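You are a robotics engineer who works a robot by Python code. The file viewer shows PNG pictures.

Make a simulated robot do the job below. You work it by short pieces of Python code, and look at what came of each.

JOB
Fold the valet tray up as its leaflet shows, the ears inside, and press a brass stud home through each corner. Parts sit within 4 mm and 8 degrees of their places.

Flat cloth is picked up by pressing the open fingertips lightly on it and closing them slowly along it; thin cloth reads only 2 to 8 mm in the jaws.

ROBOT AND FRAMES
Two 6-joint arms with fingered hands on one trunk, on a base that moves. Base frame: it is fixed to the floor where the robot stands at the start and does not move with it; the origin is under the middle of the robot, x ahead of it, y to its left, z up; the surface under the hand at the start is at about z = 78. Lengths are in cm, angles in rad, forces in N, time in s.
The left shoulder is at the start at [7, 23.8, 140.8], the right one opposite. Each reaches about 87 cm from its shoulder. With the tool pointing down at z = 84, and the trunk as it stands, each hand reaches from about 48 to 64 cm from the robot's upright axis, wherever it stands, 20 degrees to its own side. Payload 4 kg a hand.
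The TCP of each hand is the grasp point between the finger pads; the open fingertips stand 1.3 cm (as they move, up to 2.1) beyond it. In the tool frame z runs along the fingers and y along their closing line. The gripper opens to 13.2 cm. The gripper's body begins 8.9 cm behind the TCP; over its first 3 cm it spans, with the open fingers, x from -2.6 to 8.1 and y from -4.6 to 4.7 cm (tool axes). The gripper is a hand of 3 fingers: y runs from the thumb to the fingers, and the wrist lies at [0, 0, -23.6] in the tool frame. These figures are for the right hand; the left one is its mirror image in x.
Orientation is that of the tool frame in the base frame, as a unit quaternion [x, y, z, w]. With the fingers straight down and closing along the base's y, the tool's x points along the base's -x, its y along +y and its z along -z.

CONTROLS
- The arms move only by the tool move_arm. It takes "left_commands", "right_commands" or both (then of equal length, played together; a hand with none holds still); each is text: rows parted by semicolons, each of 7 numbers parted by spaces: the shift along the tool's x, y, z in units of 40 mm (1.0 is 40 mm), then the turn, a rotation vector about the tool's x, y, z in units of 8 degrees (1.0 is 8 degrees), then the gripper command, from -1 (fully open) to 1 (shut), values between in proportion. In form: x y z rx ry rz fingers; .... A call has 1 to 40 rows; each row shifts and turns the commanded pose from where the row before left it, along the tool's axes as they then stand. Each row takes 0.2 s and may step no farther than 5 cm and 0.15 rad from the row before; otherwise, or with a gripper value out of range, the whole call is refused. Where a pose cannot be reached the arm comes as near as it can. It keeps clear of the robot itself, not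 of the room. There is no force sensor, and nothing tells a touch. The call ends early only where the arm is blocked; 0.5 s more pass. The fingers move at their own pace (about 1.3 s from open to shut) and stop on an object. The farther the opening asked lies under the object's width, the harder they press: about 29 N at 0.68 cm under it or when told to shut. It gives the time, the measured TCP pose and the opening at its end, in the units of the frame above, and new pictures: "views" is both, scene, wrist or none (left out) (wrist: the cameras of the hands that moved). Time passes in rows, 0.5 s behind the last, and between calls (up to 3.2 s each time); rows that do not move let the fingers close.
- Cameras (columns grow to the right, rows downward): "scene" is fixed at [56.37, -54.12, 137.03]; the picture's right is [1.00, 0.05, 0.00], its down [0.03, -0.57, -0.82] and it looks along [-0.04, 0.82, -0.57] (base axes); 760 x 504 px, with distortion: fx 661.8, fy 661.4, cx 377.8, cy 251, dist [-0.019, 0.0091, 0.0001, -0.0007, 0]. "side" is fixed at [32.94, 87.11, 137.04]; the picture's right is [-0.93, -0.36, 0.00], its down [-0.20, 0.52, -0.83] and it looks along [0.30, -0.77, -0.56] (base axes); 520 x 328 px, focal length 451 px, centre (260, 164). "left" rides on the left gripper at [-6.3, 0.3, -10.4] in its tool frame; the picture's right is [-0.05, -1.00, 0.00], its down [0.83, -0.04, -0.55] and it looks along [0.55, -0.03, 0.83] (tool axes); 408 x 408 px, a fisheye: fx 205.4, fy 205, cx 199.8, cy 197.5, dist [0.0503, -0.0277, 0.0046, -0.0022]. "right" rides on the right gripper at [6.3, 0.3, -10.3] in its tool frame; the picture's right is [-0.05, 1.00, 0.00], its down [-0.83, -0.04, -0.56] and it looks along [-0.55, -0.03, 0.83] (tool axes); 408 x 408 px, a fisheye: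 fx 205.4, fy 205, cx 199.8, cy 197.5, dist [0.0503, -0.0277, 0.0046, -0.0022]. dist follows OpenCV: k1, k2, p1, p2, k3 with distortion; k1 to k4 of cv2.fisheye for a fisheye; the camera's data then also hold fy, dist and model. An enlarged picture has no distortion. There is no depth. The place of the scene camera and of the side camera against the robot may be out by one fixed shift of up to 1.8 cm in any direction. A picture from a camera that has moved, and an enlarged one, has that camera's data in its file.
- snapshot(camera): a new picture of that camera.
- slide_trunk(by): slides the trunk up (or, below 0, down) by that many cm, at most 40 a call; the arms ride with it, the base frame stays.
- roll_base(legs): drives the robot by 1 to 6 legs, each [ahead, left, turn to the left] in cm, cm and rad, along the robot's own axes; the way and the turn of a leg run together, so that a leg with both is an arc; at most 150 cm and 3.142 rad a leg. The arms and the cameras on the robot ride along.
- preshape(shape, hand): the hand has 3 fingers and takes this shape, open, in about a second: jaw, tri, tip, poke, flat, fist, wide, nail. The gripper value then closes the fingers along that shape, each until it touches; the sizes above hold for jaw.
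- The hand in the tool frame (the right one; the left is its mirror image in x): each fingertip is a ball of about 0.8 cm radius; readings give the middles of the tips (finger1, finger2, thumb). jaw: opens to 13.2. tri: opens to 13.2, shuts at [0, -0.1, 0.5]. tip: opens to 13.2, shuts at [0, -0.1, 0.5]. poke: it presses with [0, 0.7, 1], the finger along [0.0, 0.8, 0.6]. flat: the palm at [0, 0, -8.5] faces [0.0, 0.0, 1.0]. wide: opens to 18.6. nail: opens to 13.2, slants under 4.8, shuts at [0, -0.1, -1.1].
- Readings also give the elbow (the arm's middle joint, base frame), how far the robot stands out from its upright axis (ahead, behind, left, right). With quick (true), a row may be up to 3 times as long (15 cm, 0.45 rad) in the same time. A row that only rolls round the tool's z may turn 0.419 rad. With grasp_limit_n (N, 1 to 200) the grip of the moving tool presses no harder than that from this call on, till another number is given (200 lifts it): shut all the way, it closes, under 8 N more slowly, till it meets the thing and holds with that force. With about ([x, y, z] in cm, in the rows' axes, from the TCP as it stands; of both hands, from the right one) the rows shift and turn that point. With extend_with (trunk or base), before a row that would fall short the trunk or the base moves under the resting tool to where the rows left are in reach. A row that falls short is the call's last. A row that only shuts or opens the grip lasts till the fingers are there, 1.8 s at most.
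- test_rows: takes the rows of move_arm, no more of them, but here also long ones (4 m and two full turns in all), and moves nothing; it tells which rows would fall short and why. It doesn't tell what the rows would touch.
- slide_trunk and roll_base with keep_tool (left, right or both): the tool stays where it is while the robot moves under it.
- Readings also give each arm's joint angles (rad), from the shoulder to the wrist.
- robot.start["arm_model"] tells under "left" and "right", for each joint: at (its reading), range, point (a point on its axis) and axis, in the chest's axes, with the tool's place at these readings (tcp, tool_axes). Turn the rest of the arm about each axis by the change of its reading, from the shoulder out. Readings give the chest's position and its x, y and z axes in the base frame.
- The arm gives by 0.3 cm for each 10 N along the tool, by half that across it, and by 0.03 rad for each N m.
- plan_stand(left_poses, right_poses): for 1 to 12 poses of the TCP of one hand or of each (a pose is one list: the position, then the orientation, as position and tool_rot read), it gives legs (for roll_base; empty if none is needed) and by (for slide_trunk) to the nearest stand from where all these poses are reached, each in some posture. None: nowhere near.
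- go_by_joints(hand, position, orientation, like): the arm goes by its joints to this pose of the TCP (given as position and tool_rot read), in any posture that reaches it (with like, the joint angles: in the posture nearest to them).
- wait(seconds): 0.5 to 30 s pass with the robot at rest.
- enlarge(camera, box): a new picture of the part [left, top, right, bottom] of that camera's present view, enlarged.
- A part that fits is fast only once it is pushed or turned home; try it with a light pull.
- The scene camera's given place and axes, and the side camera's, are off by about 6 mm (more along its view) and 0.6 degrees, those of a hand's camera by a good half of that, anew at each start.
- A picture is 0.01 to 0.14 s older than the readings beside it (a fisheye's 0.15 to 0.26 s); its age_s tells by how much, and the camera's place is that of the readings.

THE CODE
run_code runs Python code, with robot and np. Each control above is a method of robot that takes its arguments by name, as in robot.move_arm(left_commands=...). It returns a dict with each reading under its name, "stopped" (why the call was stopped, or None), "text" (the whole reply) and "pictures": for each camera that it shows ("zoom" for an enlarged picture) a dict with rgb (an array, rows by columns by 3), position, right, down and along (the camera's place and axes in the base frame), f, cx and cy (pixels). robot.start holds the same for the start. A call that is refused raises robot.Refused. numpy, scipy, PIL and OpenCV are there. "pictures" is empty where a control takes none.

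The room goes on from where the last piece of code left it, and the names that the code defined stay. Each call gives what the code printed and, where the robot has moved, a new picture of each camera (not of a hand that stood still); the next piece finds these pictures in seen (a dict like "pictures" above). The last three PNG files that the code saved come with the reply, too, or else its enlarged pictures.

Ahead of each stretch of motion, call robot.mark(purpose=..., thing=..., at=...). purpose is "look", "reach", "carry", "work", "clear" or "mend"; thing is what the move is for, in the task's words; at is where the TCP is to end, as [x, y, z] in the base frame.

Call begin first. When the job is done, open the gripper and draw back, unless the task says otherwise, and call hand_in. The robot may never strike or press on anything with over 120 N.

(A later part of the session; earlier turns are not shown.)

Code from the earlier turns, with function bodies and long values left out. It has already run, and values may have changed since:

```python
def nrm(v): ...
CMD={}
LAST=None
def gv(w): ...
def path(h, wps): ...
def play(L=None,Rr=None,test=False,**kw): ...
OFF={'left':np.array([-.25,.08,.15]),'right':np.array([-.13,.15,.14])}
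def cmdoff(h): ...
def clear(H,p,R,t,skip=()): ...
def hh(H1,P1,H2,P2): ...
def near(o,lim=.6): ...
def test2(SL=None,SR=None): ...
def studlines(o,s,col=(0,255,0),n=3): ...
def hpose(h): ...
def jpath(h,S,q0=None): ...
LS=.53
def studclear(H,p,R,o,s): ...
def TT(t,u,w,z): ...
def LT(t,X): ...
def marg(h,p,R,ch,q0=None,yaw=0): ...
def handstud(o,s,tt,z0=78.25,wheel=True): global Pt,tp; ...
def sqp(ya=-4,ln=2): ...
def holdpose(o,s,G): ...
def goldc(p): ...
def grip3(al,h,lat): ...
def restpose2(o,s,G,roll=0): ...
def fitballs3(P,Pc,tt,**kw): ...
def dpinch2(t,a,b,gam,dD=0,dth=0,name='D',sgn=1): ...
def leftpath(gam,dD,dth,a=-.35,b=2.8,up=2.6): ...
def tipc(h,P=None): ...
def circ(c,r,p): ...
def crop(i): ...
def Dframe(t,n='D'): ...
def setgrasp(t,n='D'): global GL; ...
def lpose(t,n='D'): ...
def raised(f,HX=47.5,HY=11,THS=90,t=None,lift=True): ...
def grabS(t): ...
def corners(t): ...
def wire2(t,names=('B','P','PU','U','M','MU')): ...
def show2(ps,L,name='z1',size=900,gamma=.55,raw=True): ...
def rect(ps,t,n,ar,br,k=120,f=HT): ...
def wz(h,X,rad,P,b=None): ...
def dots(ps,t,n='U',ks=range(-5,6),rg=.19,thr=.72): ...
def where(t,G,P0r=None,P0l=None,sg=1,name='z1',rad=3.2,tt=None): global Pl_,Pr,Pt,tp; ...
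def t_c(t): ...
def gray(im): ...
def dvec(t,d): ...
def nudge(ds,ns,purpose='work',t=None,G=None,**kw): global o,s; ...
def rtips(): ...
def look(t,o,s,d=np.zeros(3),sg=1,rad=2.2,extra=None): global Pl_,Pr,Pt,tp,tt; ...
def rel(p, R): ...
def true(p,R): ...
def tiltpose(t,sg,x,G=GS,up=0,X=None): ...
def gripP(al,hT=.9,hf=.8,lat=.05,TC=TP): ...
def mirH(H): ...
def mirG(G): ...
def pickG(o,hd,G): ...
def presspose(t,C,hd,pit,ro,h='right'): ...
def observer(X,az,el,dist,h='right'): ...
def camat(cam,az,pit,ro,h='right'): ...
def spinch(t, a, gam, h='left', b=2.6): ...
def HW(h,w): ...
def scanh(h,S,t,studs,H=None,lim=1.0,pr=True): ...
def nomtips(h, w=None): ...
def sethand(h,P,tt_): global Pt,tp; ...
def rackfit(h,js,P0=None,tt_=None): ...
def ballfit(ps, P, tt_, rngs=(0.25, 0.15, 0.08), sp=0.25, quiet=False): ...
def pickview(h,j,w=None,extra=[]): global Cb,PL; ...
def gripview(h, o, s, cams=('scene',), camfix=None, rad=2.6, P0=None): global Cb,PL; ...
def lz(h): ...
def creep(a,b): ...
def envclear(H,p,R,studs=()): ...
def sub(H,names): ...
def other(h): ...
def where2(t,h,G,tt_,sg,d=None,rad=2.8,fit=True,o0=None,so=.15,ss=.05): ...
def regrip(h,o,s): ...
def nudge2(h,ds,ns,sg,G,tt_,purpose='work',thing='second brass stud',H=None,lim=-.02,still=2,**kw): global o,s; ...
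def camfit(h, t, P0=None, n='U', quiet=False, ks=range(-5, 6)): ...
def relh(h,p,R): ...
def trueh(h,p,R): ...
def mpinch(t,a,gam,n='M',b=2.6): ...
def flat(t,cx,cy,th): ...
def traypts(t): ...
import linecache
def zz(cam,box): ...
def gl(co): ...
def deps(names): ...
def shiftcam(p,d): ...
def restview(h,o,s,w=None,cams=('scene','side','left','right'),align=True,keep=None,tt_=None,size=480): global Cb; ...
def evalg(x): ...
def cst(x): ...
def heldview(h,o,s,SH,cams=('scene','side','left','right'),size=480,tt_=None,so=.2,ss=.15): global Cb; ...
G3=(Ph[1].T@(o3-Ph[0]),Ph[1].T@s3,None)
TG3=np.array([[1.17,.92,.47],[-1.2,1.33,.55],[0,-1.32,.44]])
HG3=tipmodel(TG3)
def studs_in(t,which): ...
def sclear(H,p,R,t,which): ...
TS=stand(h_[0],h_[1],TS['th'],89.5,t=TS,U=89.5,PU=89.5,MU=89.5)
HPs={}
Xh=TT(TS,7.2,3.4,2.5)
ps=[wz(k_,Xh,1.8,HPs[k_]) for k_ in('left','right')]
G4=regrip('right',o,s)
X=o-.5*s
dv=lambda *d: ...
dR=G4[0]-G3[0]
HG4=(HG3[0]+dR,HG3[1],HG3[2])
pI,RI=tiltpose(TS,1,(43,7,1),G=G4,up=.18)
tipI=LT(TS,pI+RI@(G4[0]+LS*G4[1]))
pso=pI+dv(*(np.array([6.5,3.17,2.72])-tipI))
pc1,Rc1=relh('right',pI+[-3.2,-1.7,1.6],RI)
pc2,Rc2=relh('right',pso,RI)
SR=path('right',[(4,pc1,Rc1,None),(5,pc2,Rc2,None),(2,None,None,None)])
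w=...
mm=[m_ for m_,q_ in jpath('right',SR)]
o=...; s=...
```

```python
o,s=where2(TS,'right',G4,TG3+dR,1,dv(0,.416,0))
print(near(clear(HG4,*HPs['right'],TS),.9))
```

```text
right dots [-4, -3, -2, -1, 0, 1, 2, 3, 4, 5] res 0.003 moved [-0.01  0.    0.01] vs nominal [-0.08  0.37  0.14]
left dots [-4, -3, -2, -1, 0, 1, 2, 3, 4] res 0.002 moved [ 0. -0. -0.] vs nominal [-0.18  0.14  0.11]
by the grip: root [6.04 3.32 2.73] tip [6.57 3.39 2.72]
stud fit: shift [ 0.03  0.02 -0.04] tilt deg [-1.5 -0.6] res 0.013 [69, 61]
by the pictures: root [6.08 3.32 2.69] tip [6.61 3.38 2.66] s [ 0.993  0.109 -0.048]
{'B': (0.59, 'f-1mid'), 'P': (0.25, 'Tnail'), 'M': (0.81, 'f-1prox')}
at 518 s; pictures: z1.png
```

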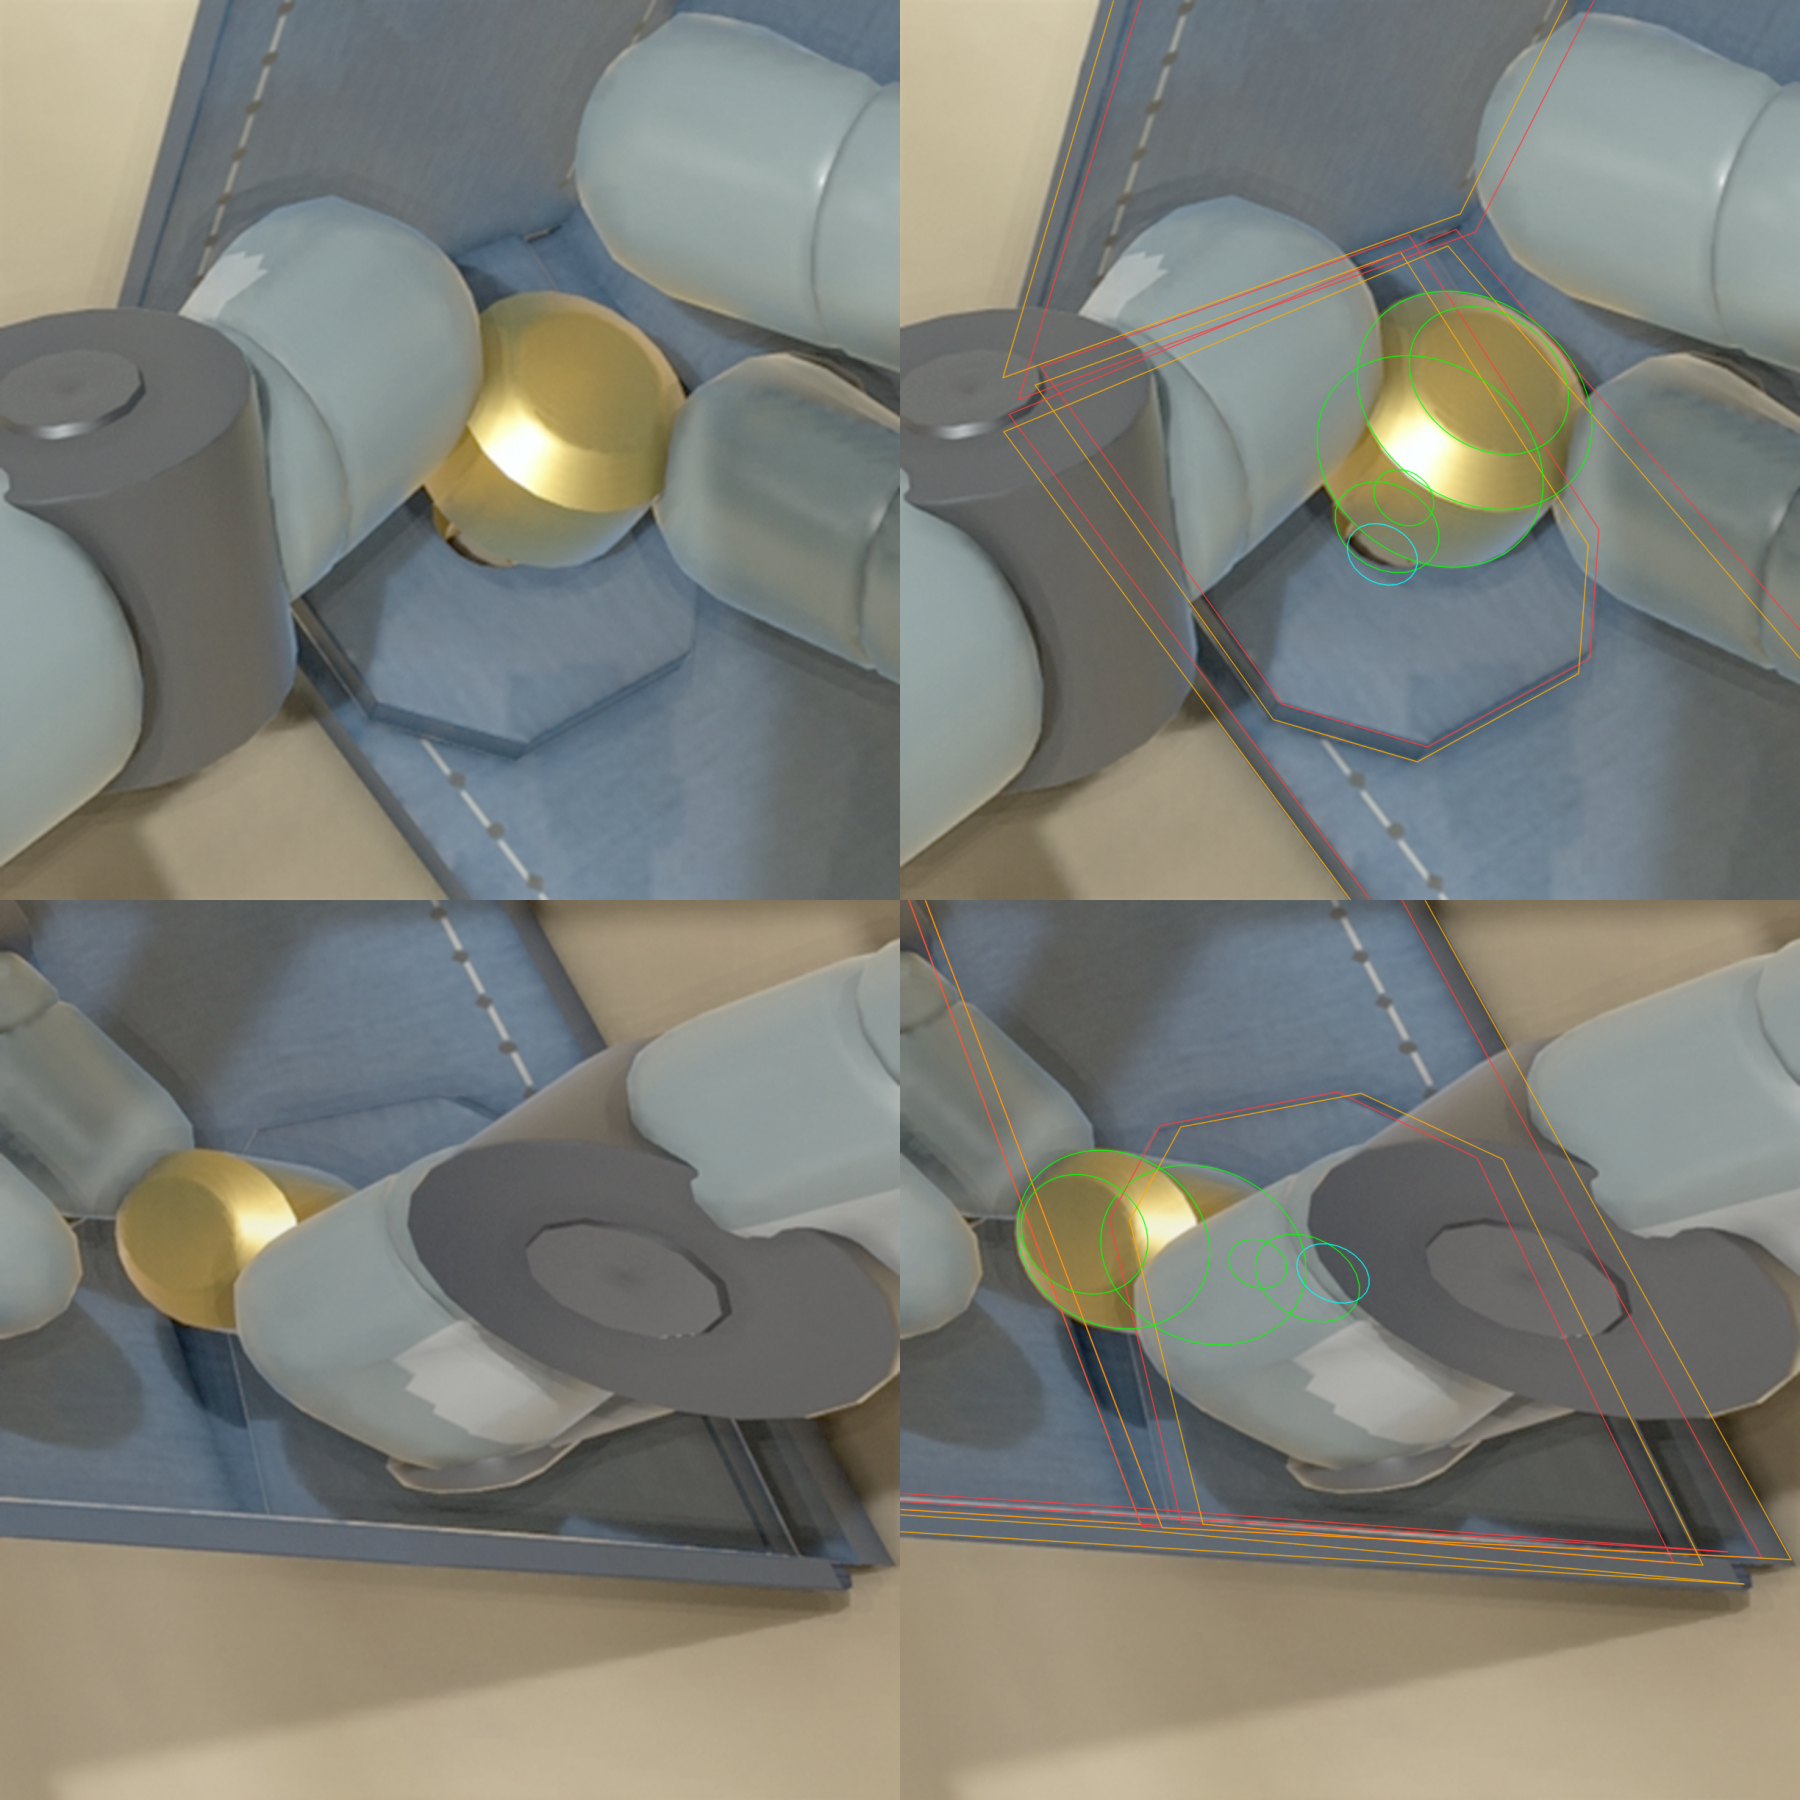

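```python
G4=(.5*(G4[0]+regrip('right',o,s)[0]),nrm(G4[1]+regrip('right',o,s)[1]),None)
nudge2('right',[(.15,0,-.16),(.2,0,-.04)],[2,2],1,G4,TG3+dR,purpose='work',thing='third brass stud',H=HG4,lim=.05)
```

```text
{'B': (0.39, 'f-1mid'), 'P': (0.24, 'Tnail')}
t 520.0 stopped None base [-27.34, 7.03, -0.036] chest [-26.85, 7.47, 124.86]
left [44.56  0.56 93.1 ] err [-0.1  -0.39  0.33] rot [-0.3 -0.   0.6] w 0.0 [[-1.17, 0.68, 0.52], [1.23, 0.63, 0.53], [-0.02, -0.66, 0.26]] [0.625, -0.148, 0.0, 0.752, 1.677, -0.876, -1.888]
right [44.33  3.72 80.7 ] err [ 0.35 -0.98  0.66] rot [-0.1  0.4  0.6] w 1.04 [[1.15, 0.92, 0.47], [-1.14, 1.4, 0.65], [-0.01, -1.38, 0.44]] [0.578, -0.11, 0.0, 0.703, 1.332, -0.707, -0.487]
right dots [-4, -3, -2, -1, 0, 1, 2, 3, 4, 5] res 0.002 moved [ 0.04  0.02 -0.01] vs nominal [-0.05  0.39  0.13]
left dots [-4, -3, -2, -1, 0, 1, 2, 3, 4, 5] res 0.002 moved [-0.01  0.01  0.02] vs nominal [-0.2   0.14  0.13]
by the grip: root [6.43 3.35 2.48] tip [6.95 3.41 2.46]
stud fit: shift [-0.01 -0.    0.  ] tilt deg [0.2 0.1] res 0.007 [73, 61]
by the pictures: root [6.42 3.35 2.49] tip [6.95 3.41 2.47] s [ 0.992  0.121 -0.035]
at 520 s; pictures: scene, right, side, z1.png
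```

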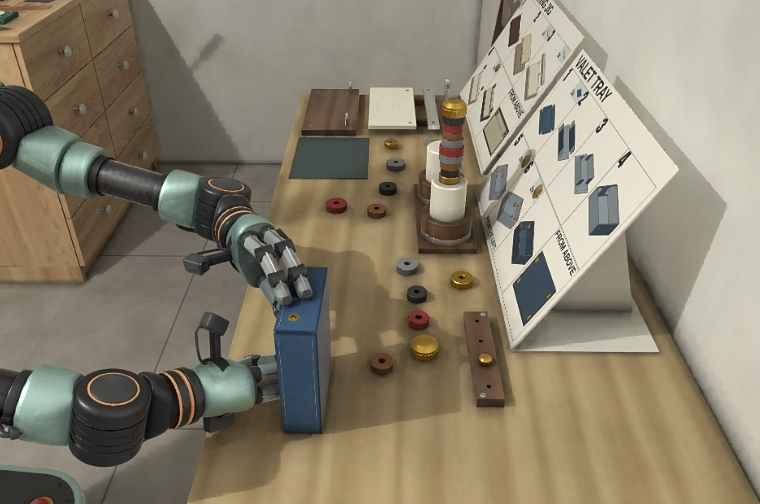

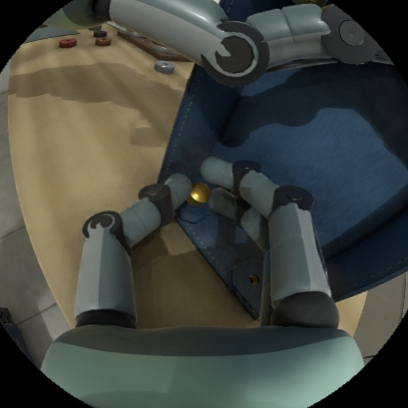

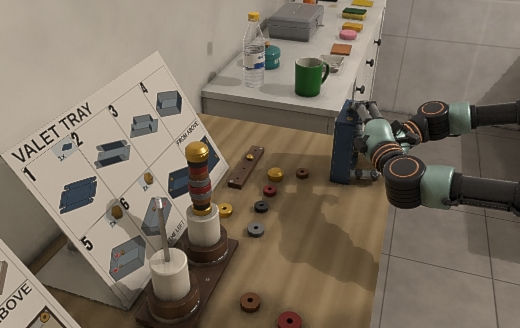

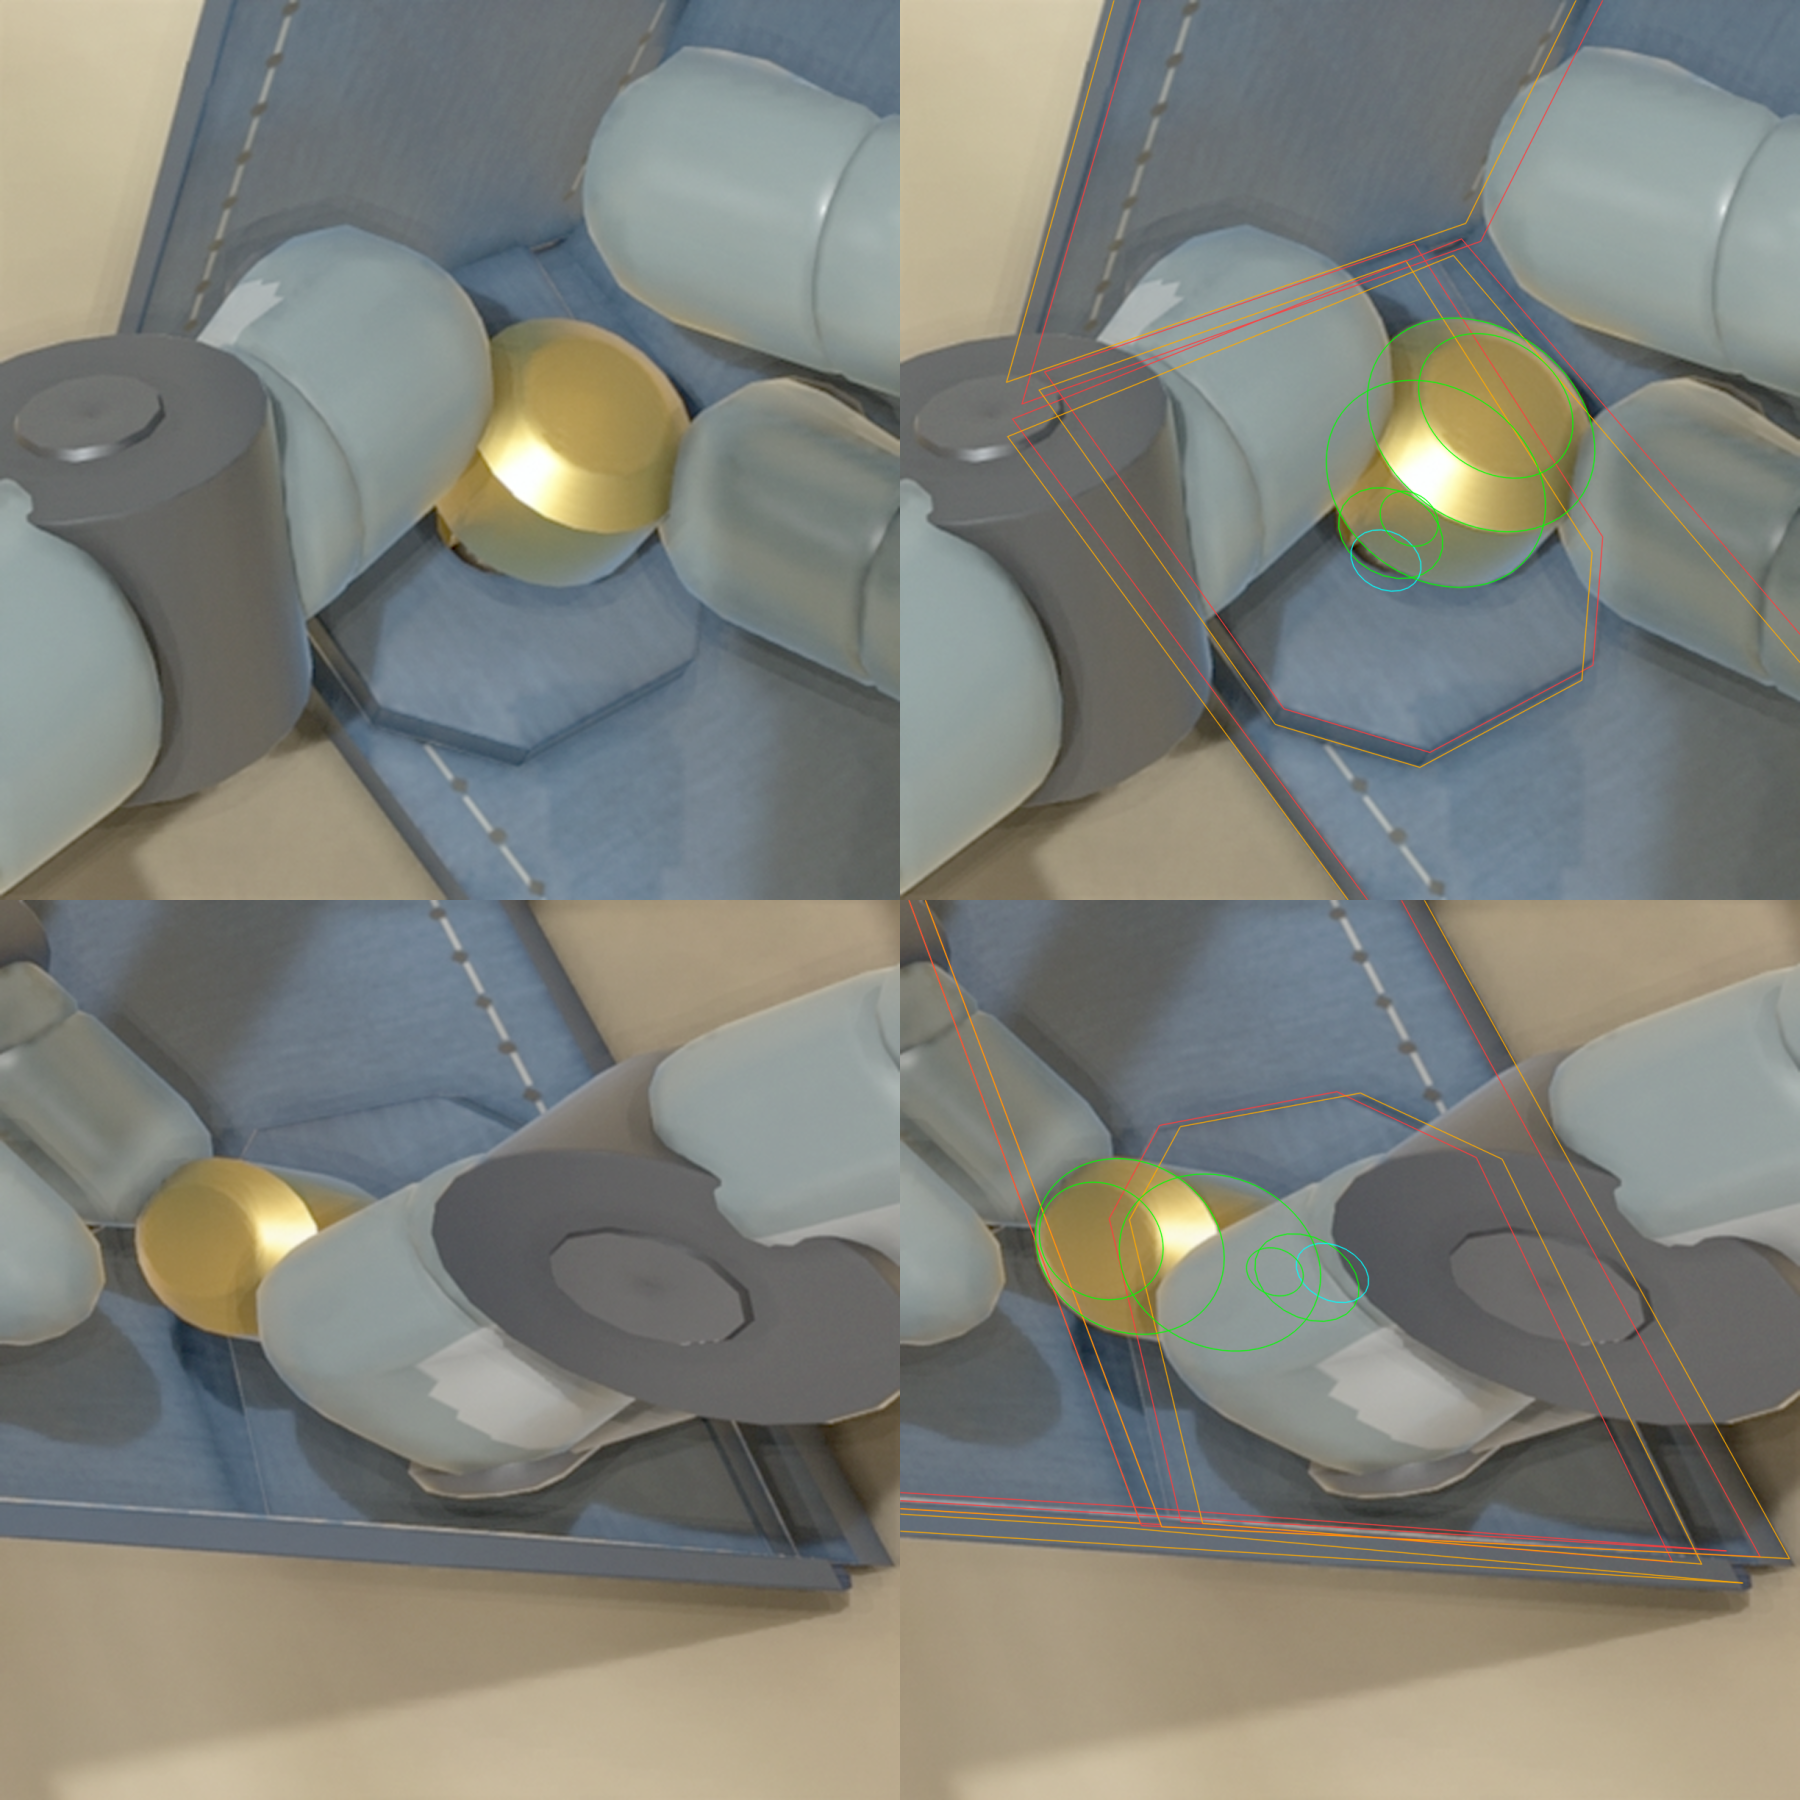

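```python
nudge2('right',[(.5,0,.01)],[4],1,G4,TG3+dR,purpose='work',thing='third brass stud',H=HG4,lim=-.02)
```

```text
{'B': (0.36, 'f-1mid'), 'P': (0.22, 'Tnail'), 'PU': (0.09, 'Tball'), 'U': (0.39, 'Tball'), 'table': (0.57, 'Tmid')}
t 521.4 stopped None base [-27.34, 7.03, -0.036] chest [-26.87, 7.48, 124.86]
left [44.55  0.56 93.1 ] err [-0.11 -0.39  0.33] rot [-0.3 -0.   0.6] w 0.0 [[-1.17, 0.68, 0.52], [1.23, 0.63, 0.53], [-0.02, -0.66, 0.26]] [0.625, -0.148, 0.0, 0.752, 1.677, -0.876, -1.888]
right [44.21  3.75 80.01] err [ 0.24 -0.95  0.47] rot [0.1 0.5 0.6] w 1.03 [[1.15, 0.92, 0.47], [-1.14, 1.4, 0.65], [-0.01, -1.38, 0.44]] [0.59, -0.108, 0.0, 0.66, 1.37, -0.702, -0.531]
right dots [-4, -3, -2, -1, 0, 1, 2, 3, 4, 5] res 0.002 moved [-0.09 -0.01 -0.01] vs nominal [-0.14  0.38  0.12]
left dots [-4, -3, -2, -1, 0, 1, 2, 3, 4, 5] res 0.001 moved [-0.02  0.   -0.  ] vs nominal [-0.21  0.14  0.13]
by the grip: root [6.93 3.34 2.58] tip [7.46 3.4  2.56]
stud fit: shift [ 0.    0.01 -0.02] tilt deg [-0.9  4.2] res 0.006 [71, 62]
by the pictures: root [6.94 3.4  2.55] tip [7.46 3.49 2.51] s [ 0.981  0.181 -0.077]
at 521 s; pictures: scene, right, side, z1.png
```

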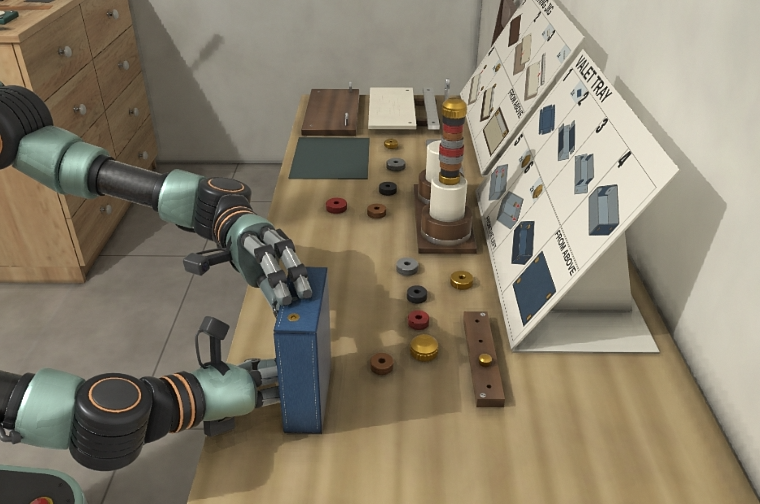

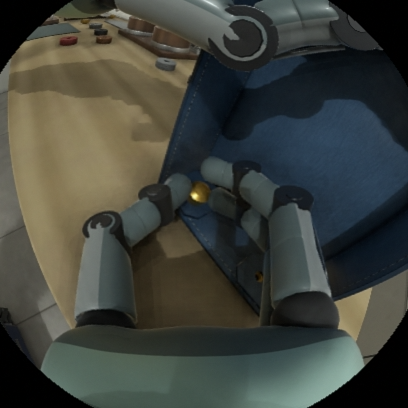

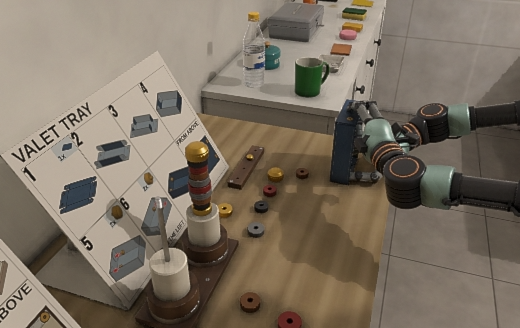

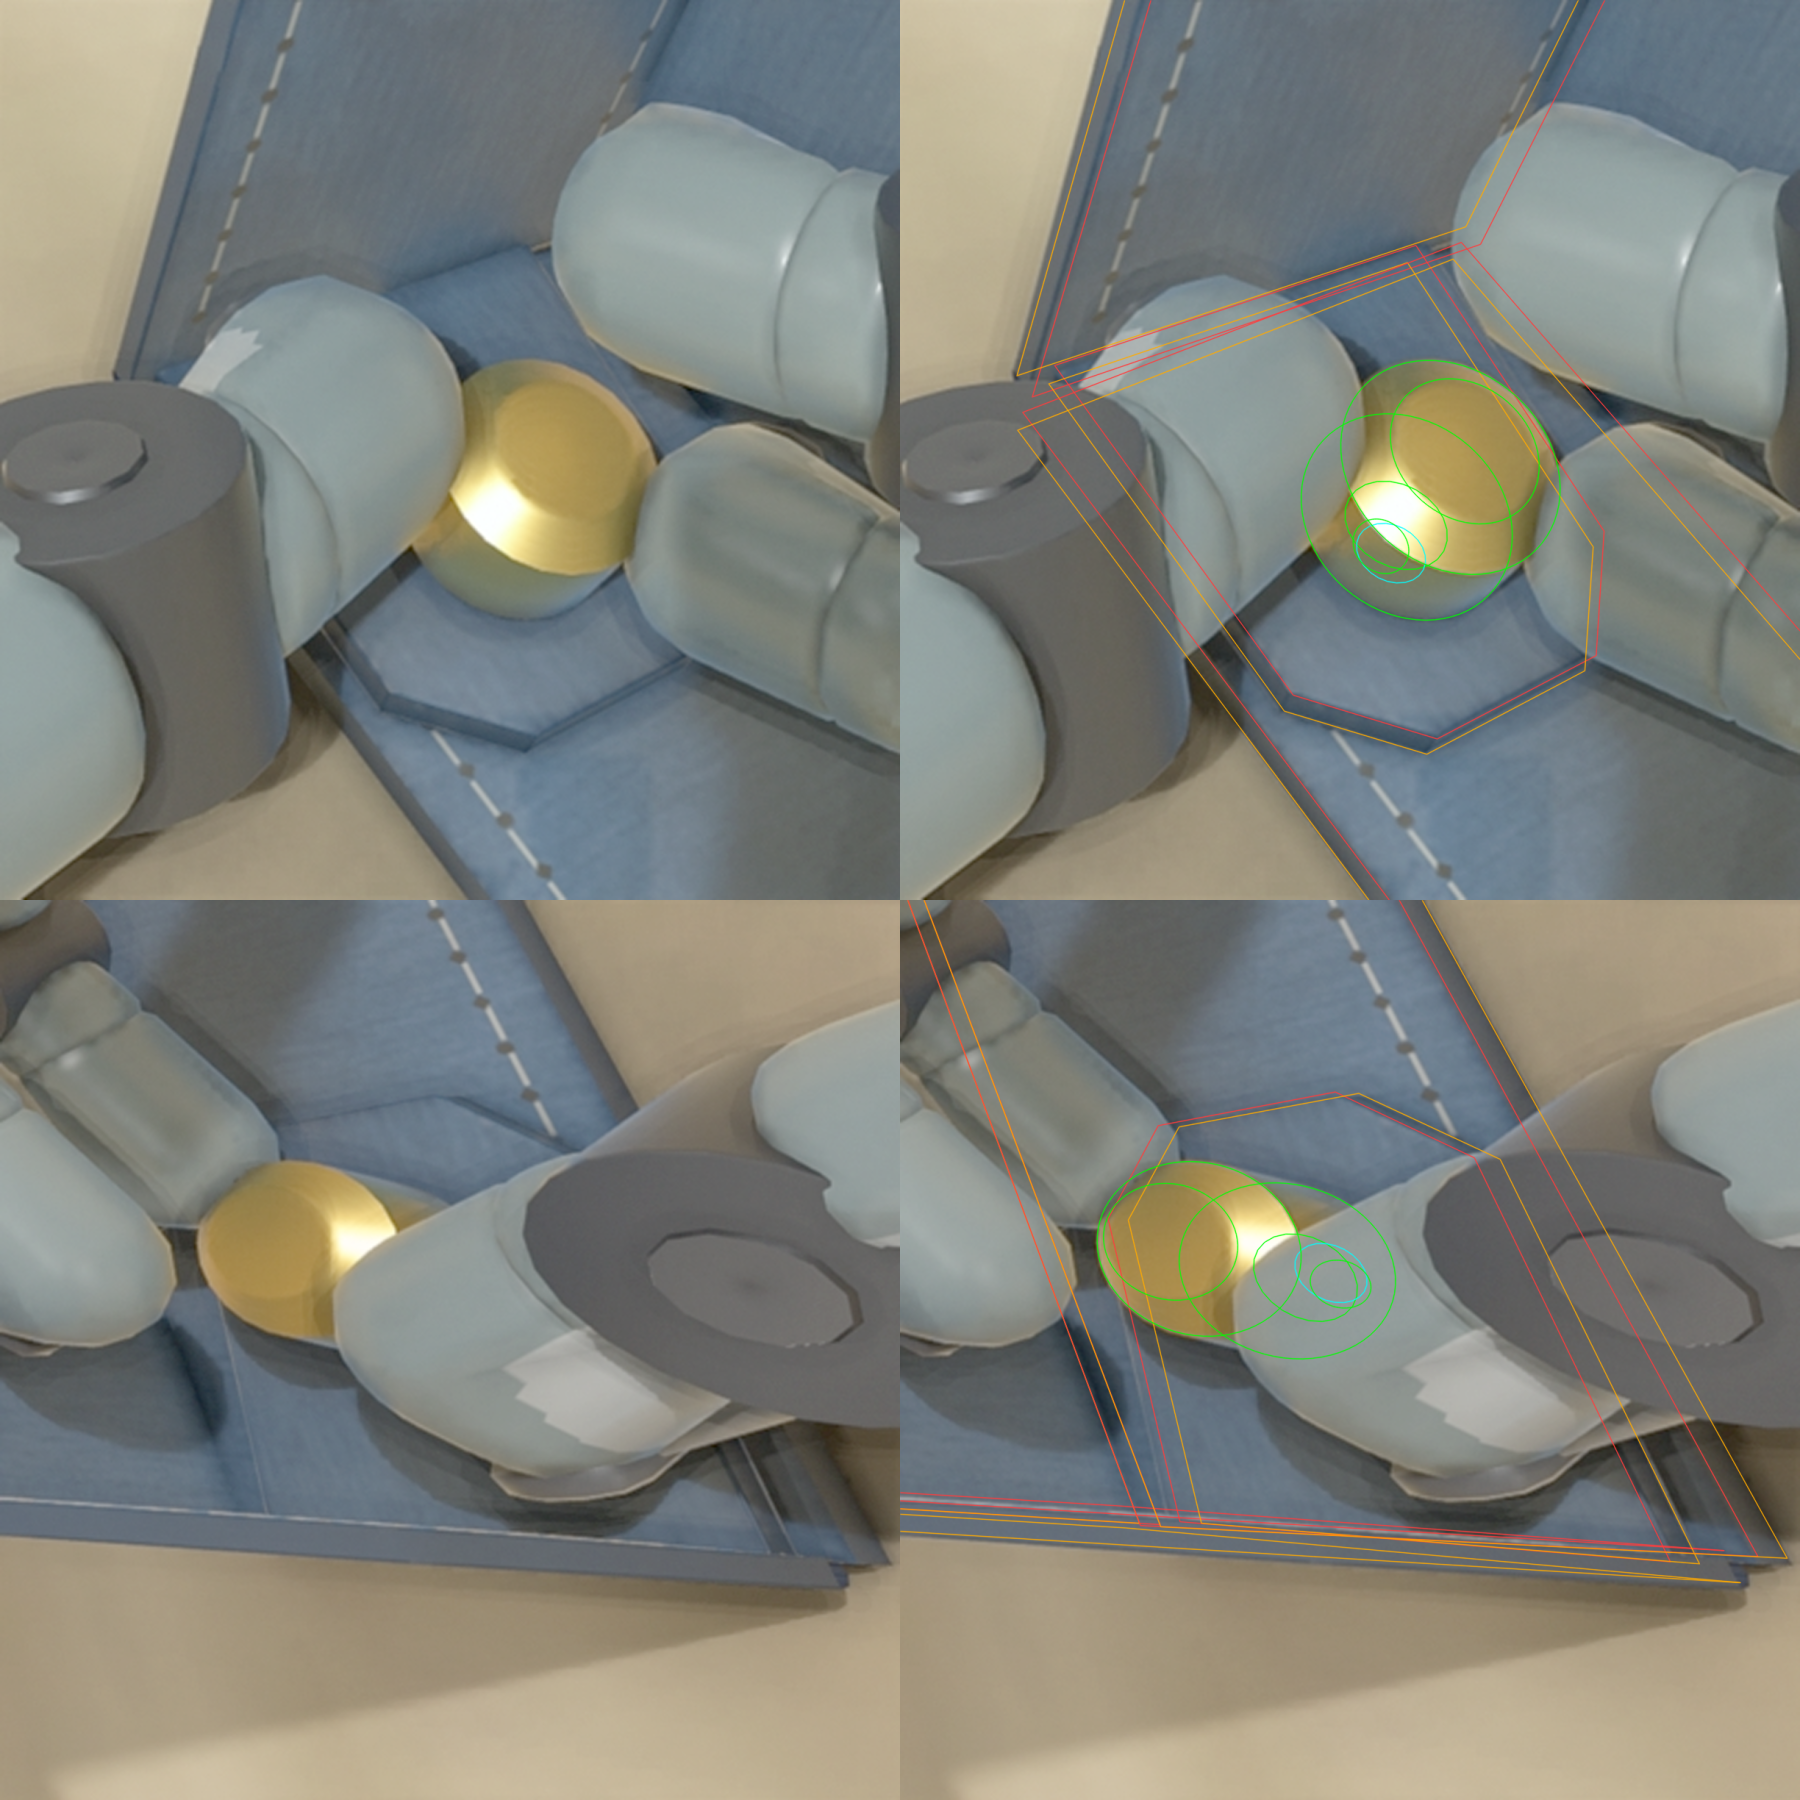

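```python
G5=regrip('right',o,s)
nudge2('right',[(.04,.12,-.08)],[2],1,G5,TG3+dR,purpose='work',thing='third brass stud',H=HG4,lim=-.05)
```

```text
{'B': (0.37, 'f-1mid'), 'P': (0.11, 'Tnail'), 'PU': (0.04, 'Tball'), 'U': (0.34, 'Tball'), 'table': (0.52, 'Tmid')}
t 522.3 stopped None base [-27.34, 7.03, -0.036] chest [-26.88, 7.46, 124.86]
left [44.53  0.56 93.09] err [-0.13 -0.39  0.32] rot [-0.3 -0.   0.6] w 0.0 [[-1.17, 0.68, 0.52], [1.23, 0.63, 0.53], [-0.02, -0.66, 0.26]] [0.625, -0.148, 0.0, 0.752, 1.677, -0.876, -1.888]
right [44.3   3.81 80.06] err [ 0.25 -1.01  0.56] rot [0.  0.4 0.7] w 0.99 [[1.15, 0.92, 0.47], [-1.14, 1.4, 0.65], [-0.01, -1.38, 0.44]] [0.592, -0.11, 0.0, 0.658, 1.367, -0.7, -0.531]
right dots [-4, -3, -2, -1, 0, 1, 2, 3, 4, 5] res 0.002 moved [-0.06 -0.01  0.04] vs nominal [-0.21  0.37  0.16]
left dots [-4, -3, -2, -1, 0, 1, 2, 3, 4, 5] res 0.002 moved [-0.02 -0.01 -0.01] vs nominal [-0.23  0.14  0.12]
by the grip: root [6.94 3.51 2.53] tip [7.46 3.6  2.49]
stud fit: shift [ 0.03  0.02 -0.01] tilt deg [ 0.4 -5.5] res 0.005 [71, 63]
by the pictures: root [6.96 3.46 2.53] tip [7.49 3.51 2.51] s [ 0.995  0.095 -0.037]
at 522 s; pictures: scene, side, z1.png
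```

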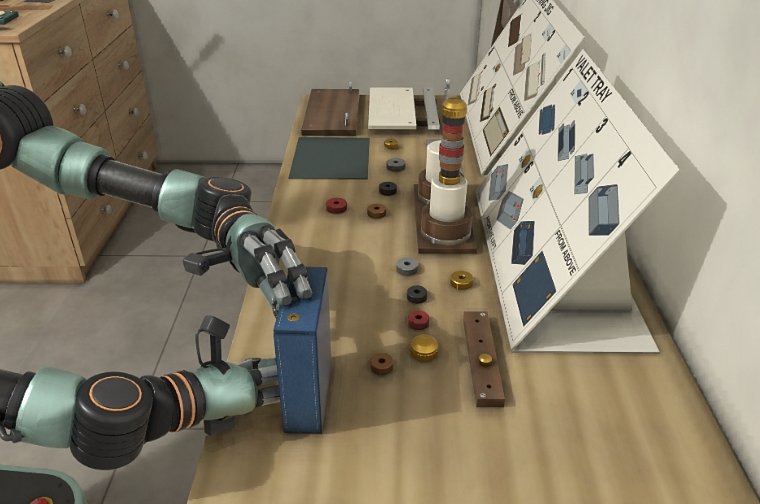

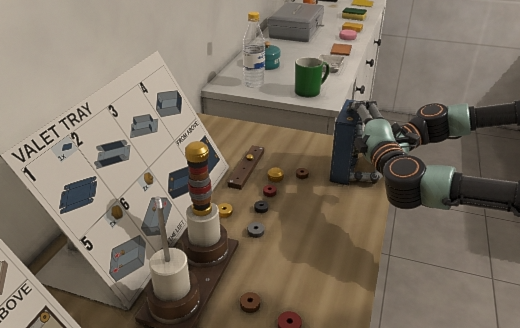

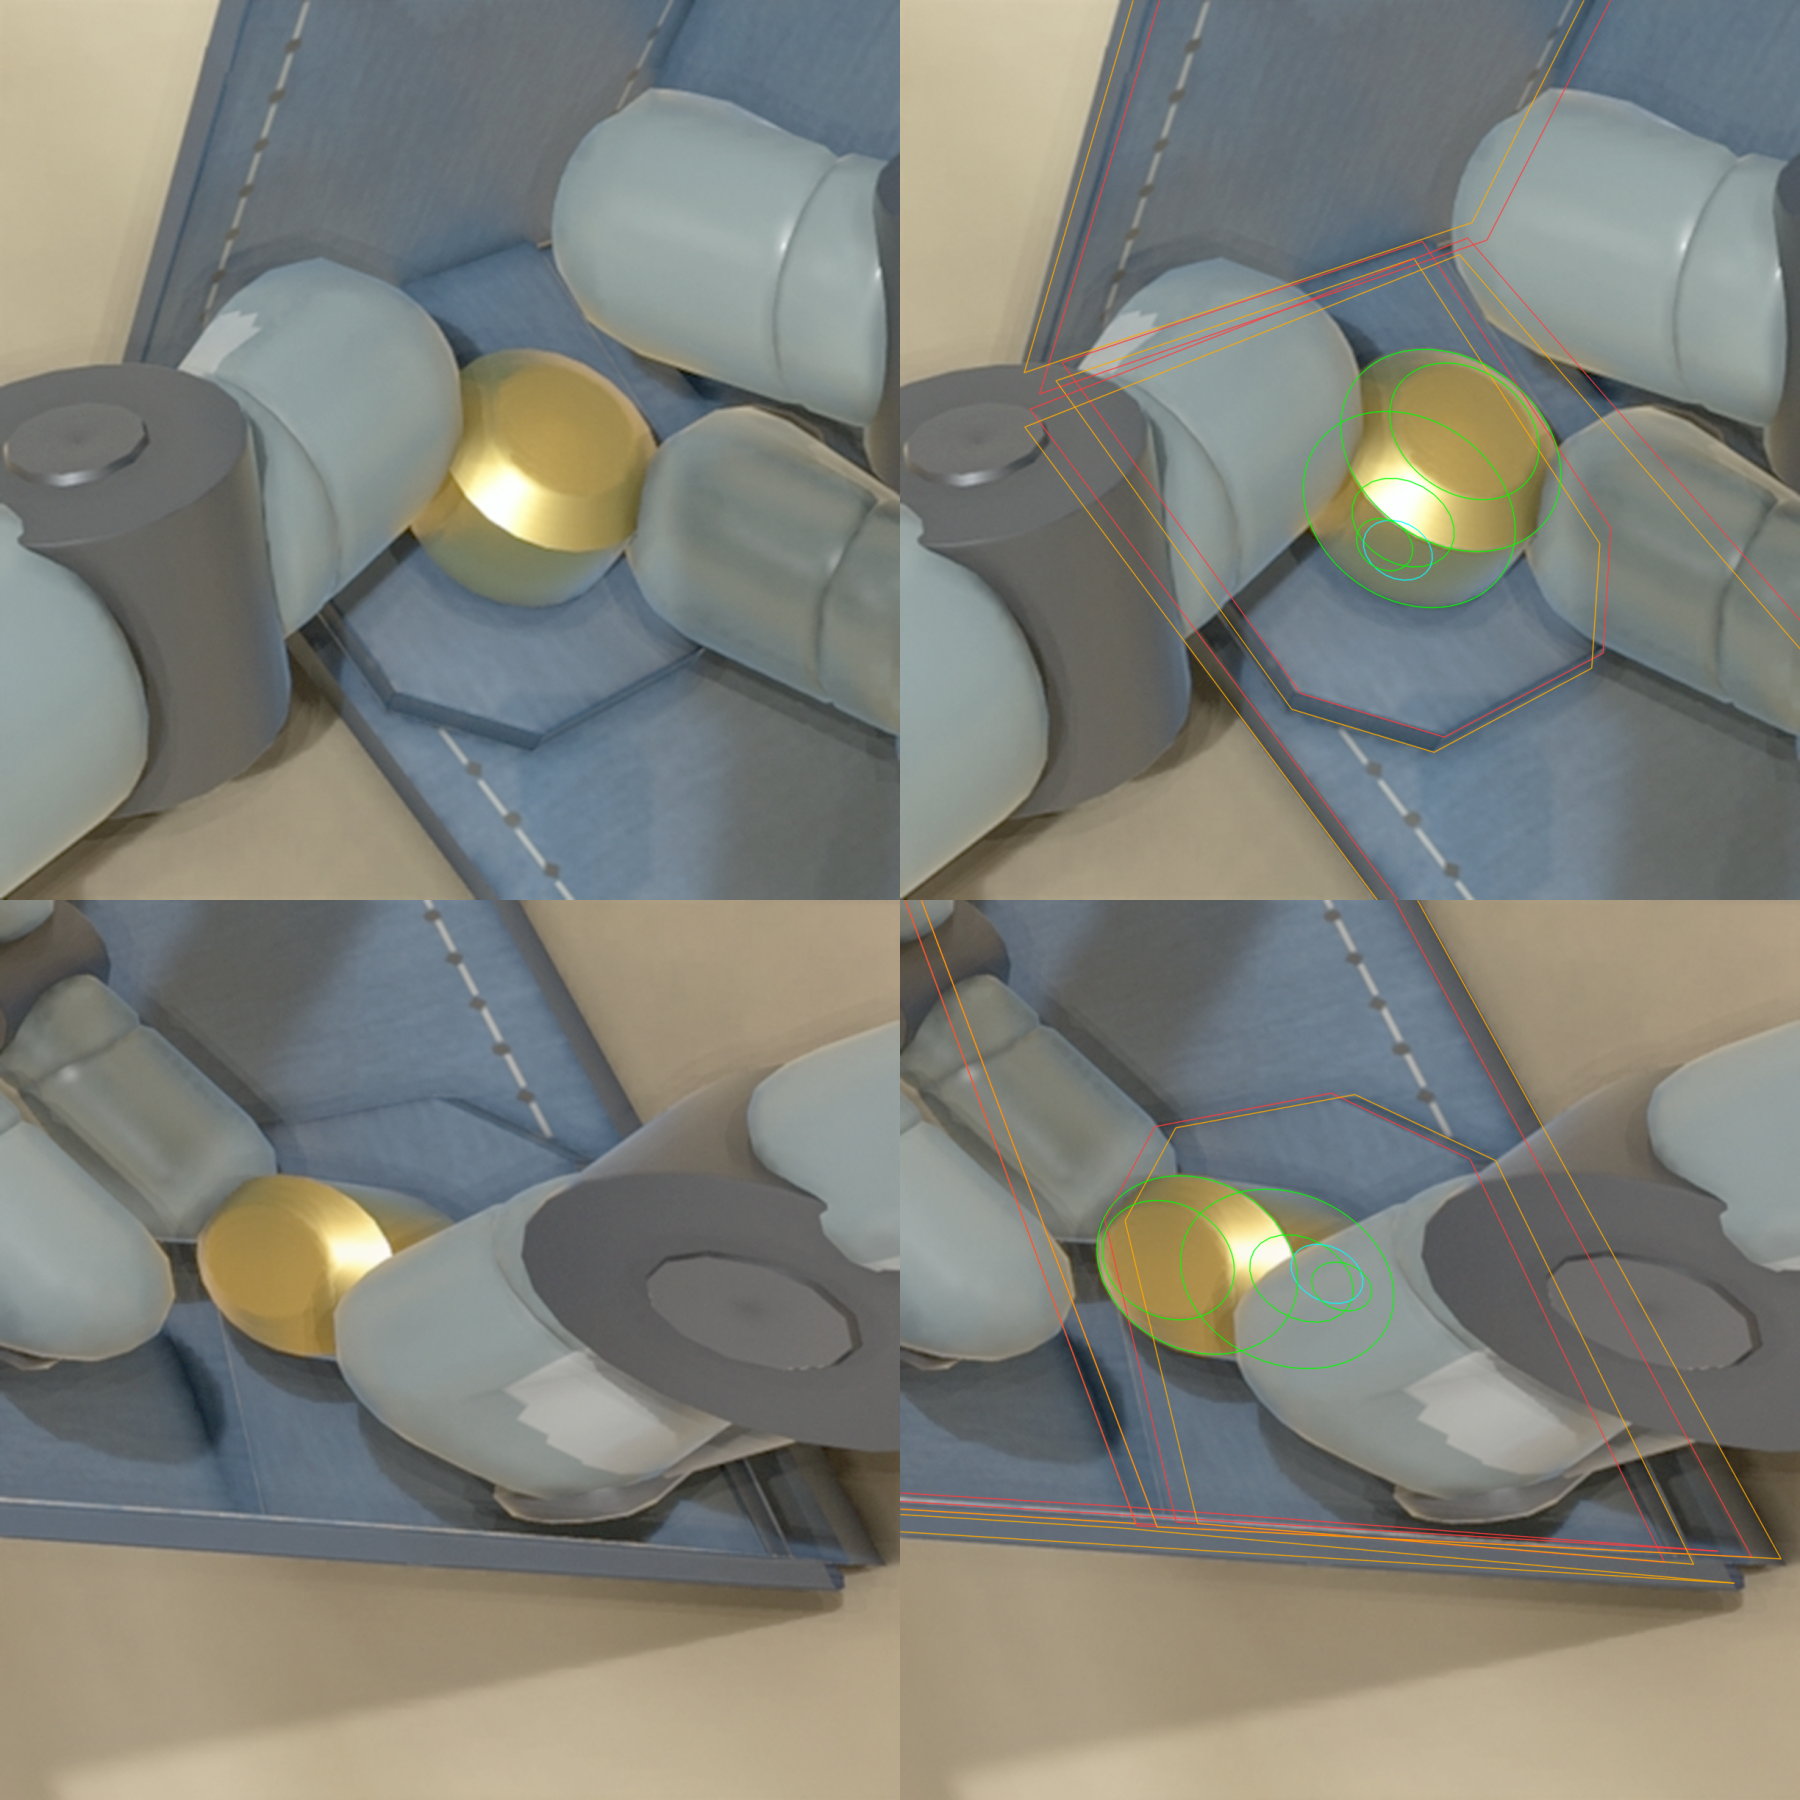

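```python
p0_,R0_=CMD['right'];oS,sS=o.copy(),s.copy()
SR=[(p0_+dv(.03,-.02,0),R0_,gv(.2)),(p0_+dv(.0,-.08,0),R0_,gv(.8)),(p0_+dv(-.15,-.19,0),R0_,gv(1.45))]+[(p0_+dv(-.35,-.21,0),R0_,gv(1.45))]*3
Ho=HW('right',1.45);Ho=(Ho[0]+dR,Ho[1],Ho[2])
print(near(clear(Ho,HPs['right'][0]+dv(-.35,-.21,0),HPs['right'][1],TS),.6),studclear(Ho,HPs['right'][0]+dv(-.35,-.21,0),HPs['right'][1],TT(TS,7.12,3.48,2.5),dv(1,0,0)))
if test2(None,SR):
    robot.mark(purpose='work',thing='third brass stud',at=[float(v) for v in (SR[0][0]+OFF['right']).round(1)])
    play(None,SR);tt_=np.array(LAST['right_fingertips'])+dR
    o,s=where2(TS,'right',None,tt_,1,dv(-.35,-.21,0),o0=(oS+dv(.14,0,0),dv(1,0,0)),so=.3,ss=.2)
```

```text
{'B': (0.35, 'f-1mid'), 'P': (0.17, 'Tnail'), 'PU': (0.31, 'Tball')} (0.18, 'Tball')
t 523.7 stopped None base [-27.34, 7.03, -0.036] chest [-26.85, 7.47, 124.86]
left [44.56  0.56 93.1 ] err [-0.1  -0.39  0.33] rot [-0.3 -0.   0.6] w 0.0 [[-1.17, 0.68, 0.52], [1.23, 0.63, 0.53], [-0.02, -0.66, 0.26]] [0.625, -0.148, 0.0, 0.752, 1.677, -0.876, -1.888]
right [44.28  3.72 80.38] err [ 0.23 -0.89  0.53] rot [0.1 0.5 0.6] w 1.37 [[1.2, 1.39, 0.53], [-1.21, 1.63, 0.49], [0.02, -1.66, 0.41]] [0.585, -0.108, 0.0, 0.681, 1.349, -0.705, -0.508]
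right dots [-4, -3, -2, -1, 0, 1, 2, 3, 4, 5] res 0.002 moved [ 0.02  0.1  -0.12] vs nominal [-0.19  0.47  0.04]
left dots [-4, -3, -2, -1, 0, 1, 2, 3, 4, 5] res 0.002 moved [0.02 0.   0.  ] vs nominal [-0.21  0.14  0.12]
stud fit: shift [ 0.04 -0.08 -0.01] tilt deg [-0.6  2. ] res 0.007 [115, 77]
by the pictures: root [7.11 3.4  2.48] tip [7.64 3.42 2.47] s [ 0.999  0.028 -0.021]
at 524 s; pictures: scene, right, side, z1.png
```

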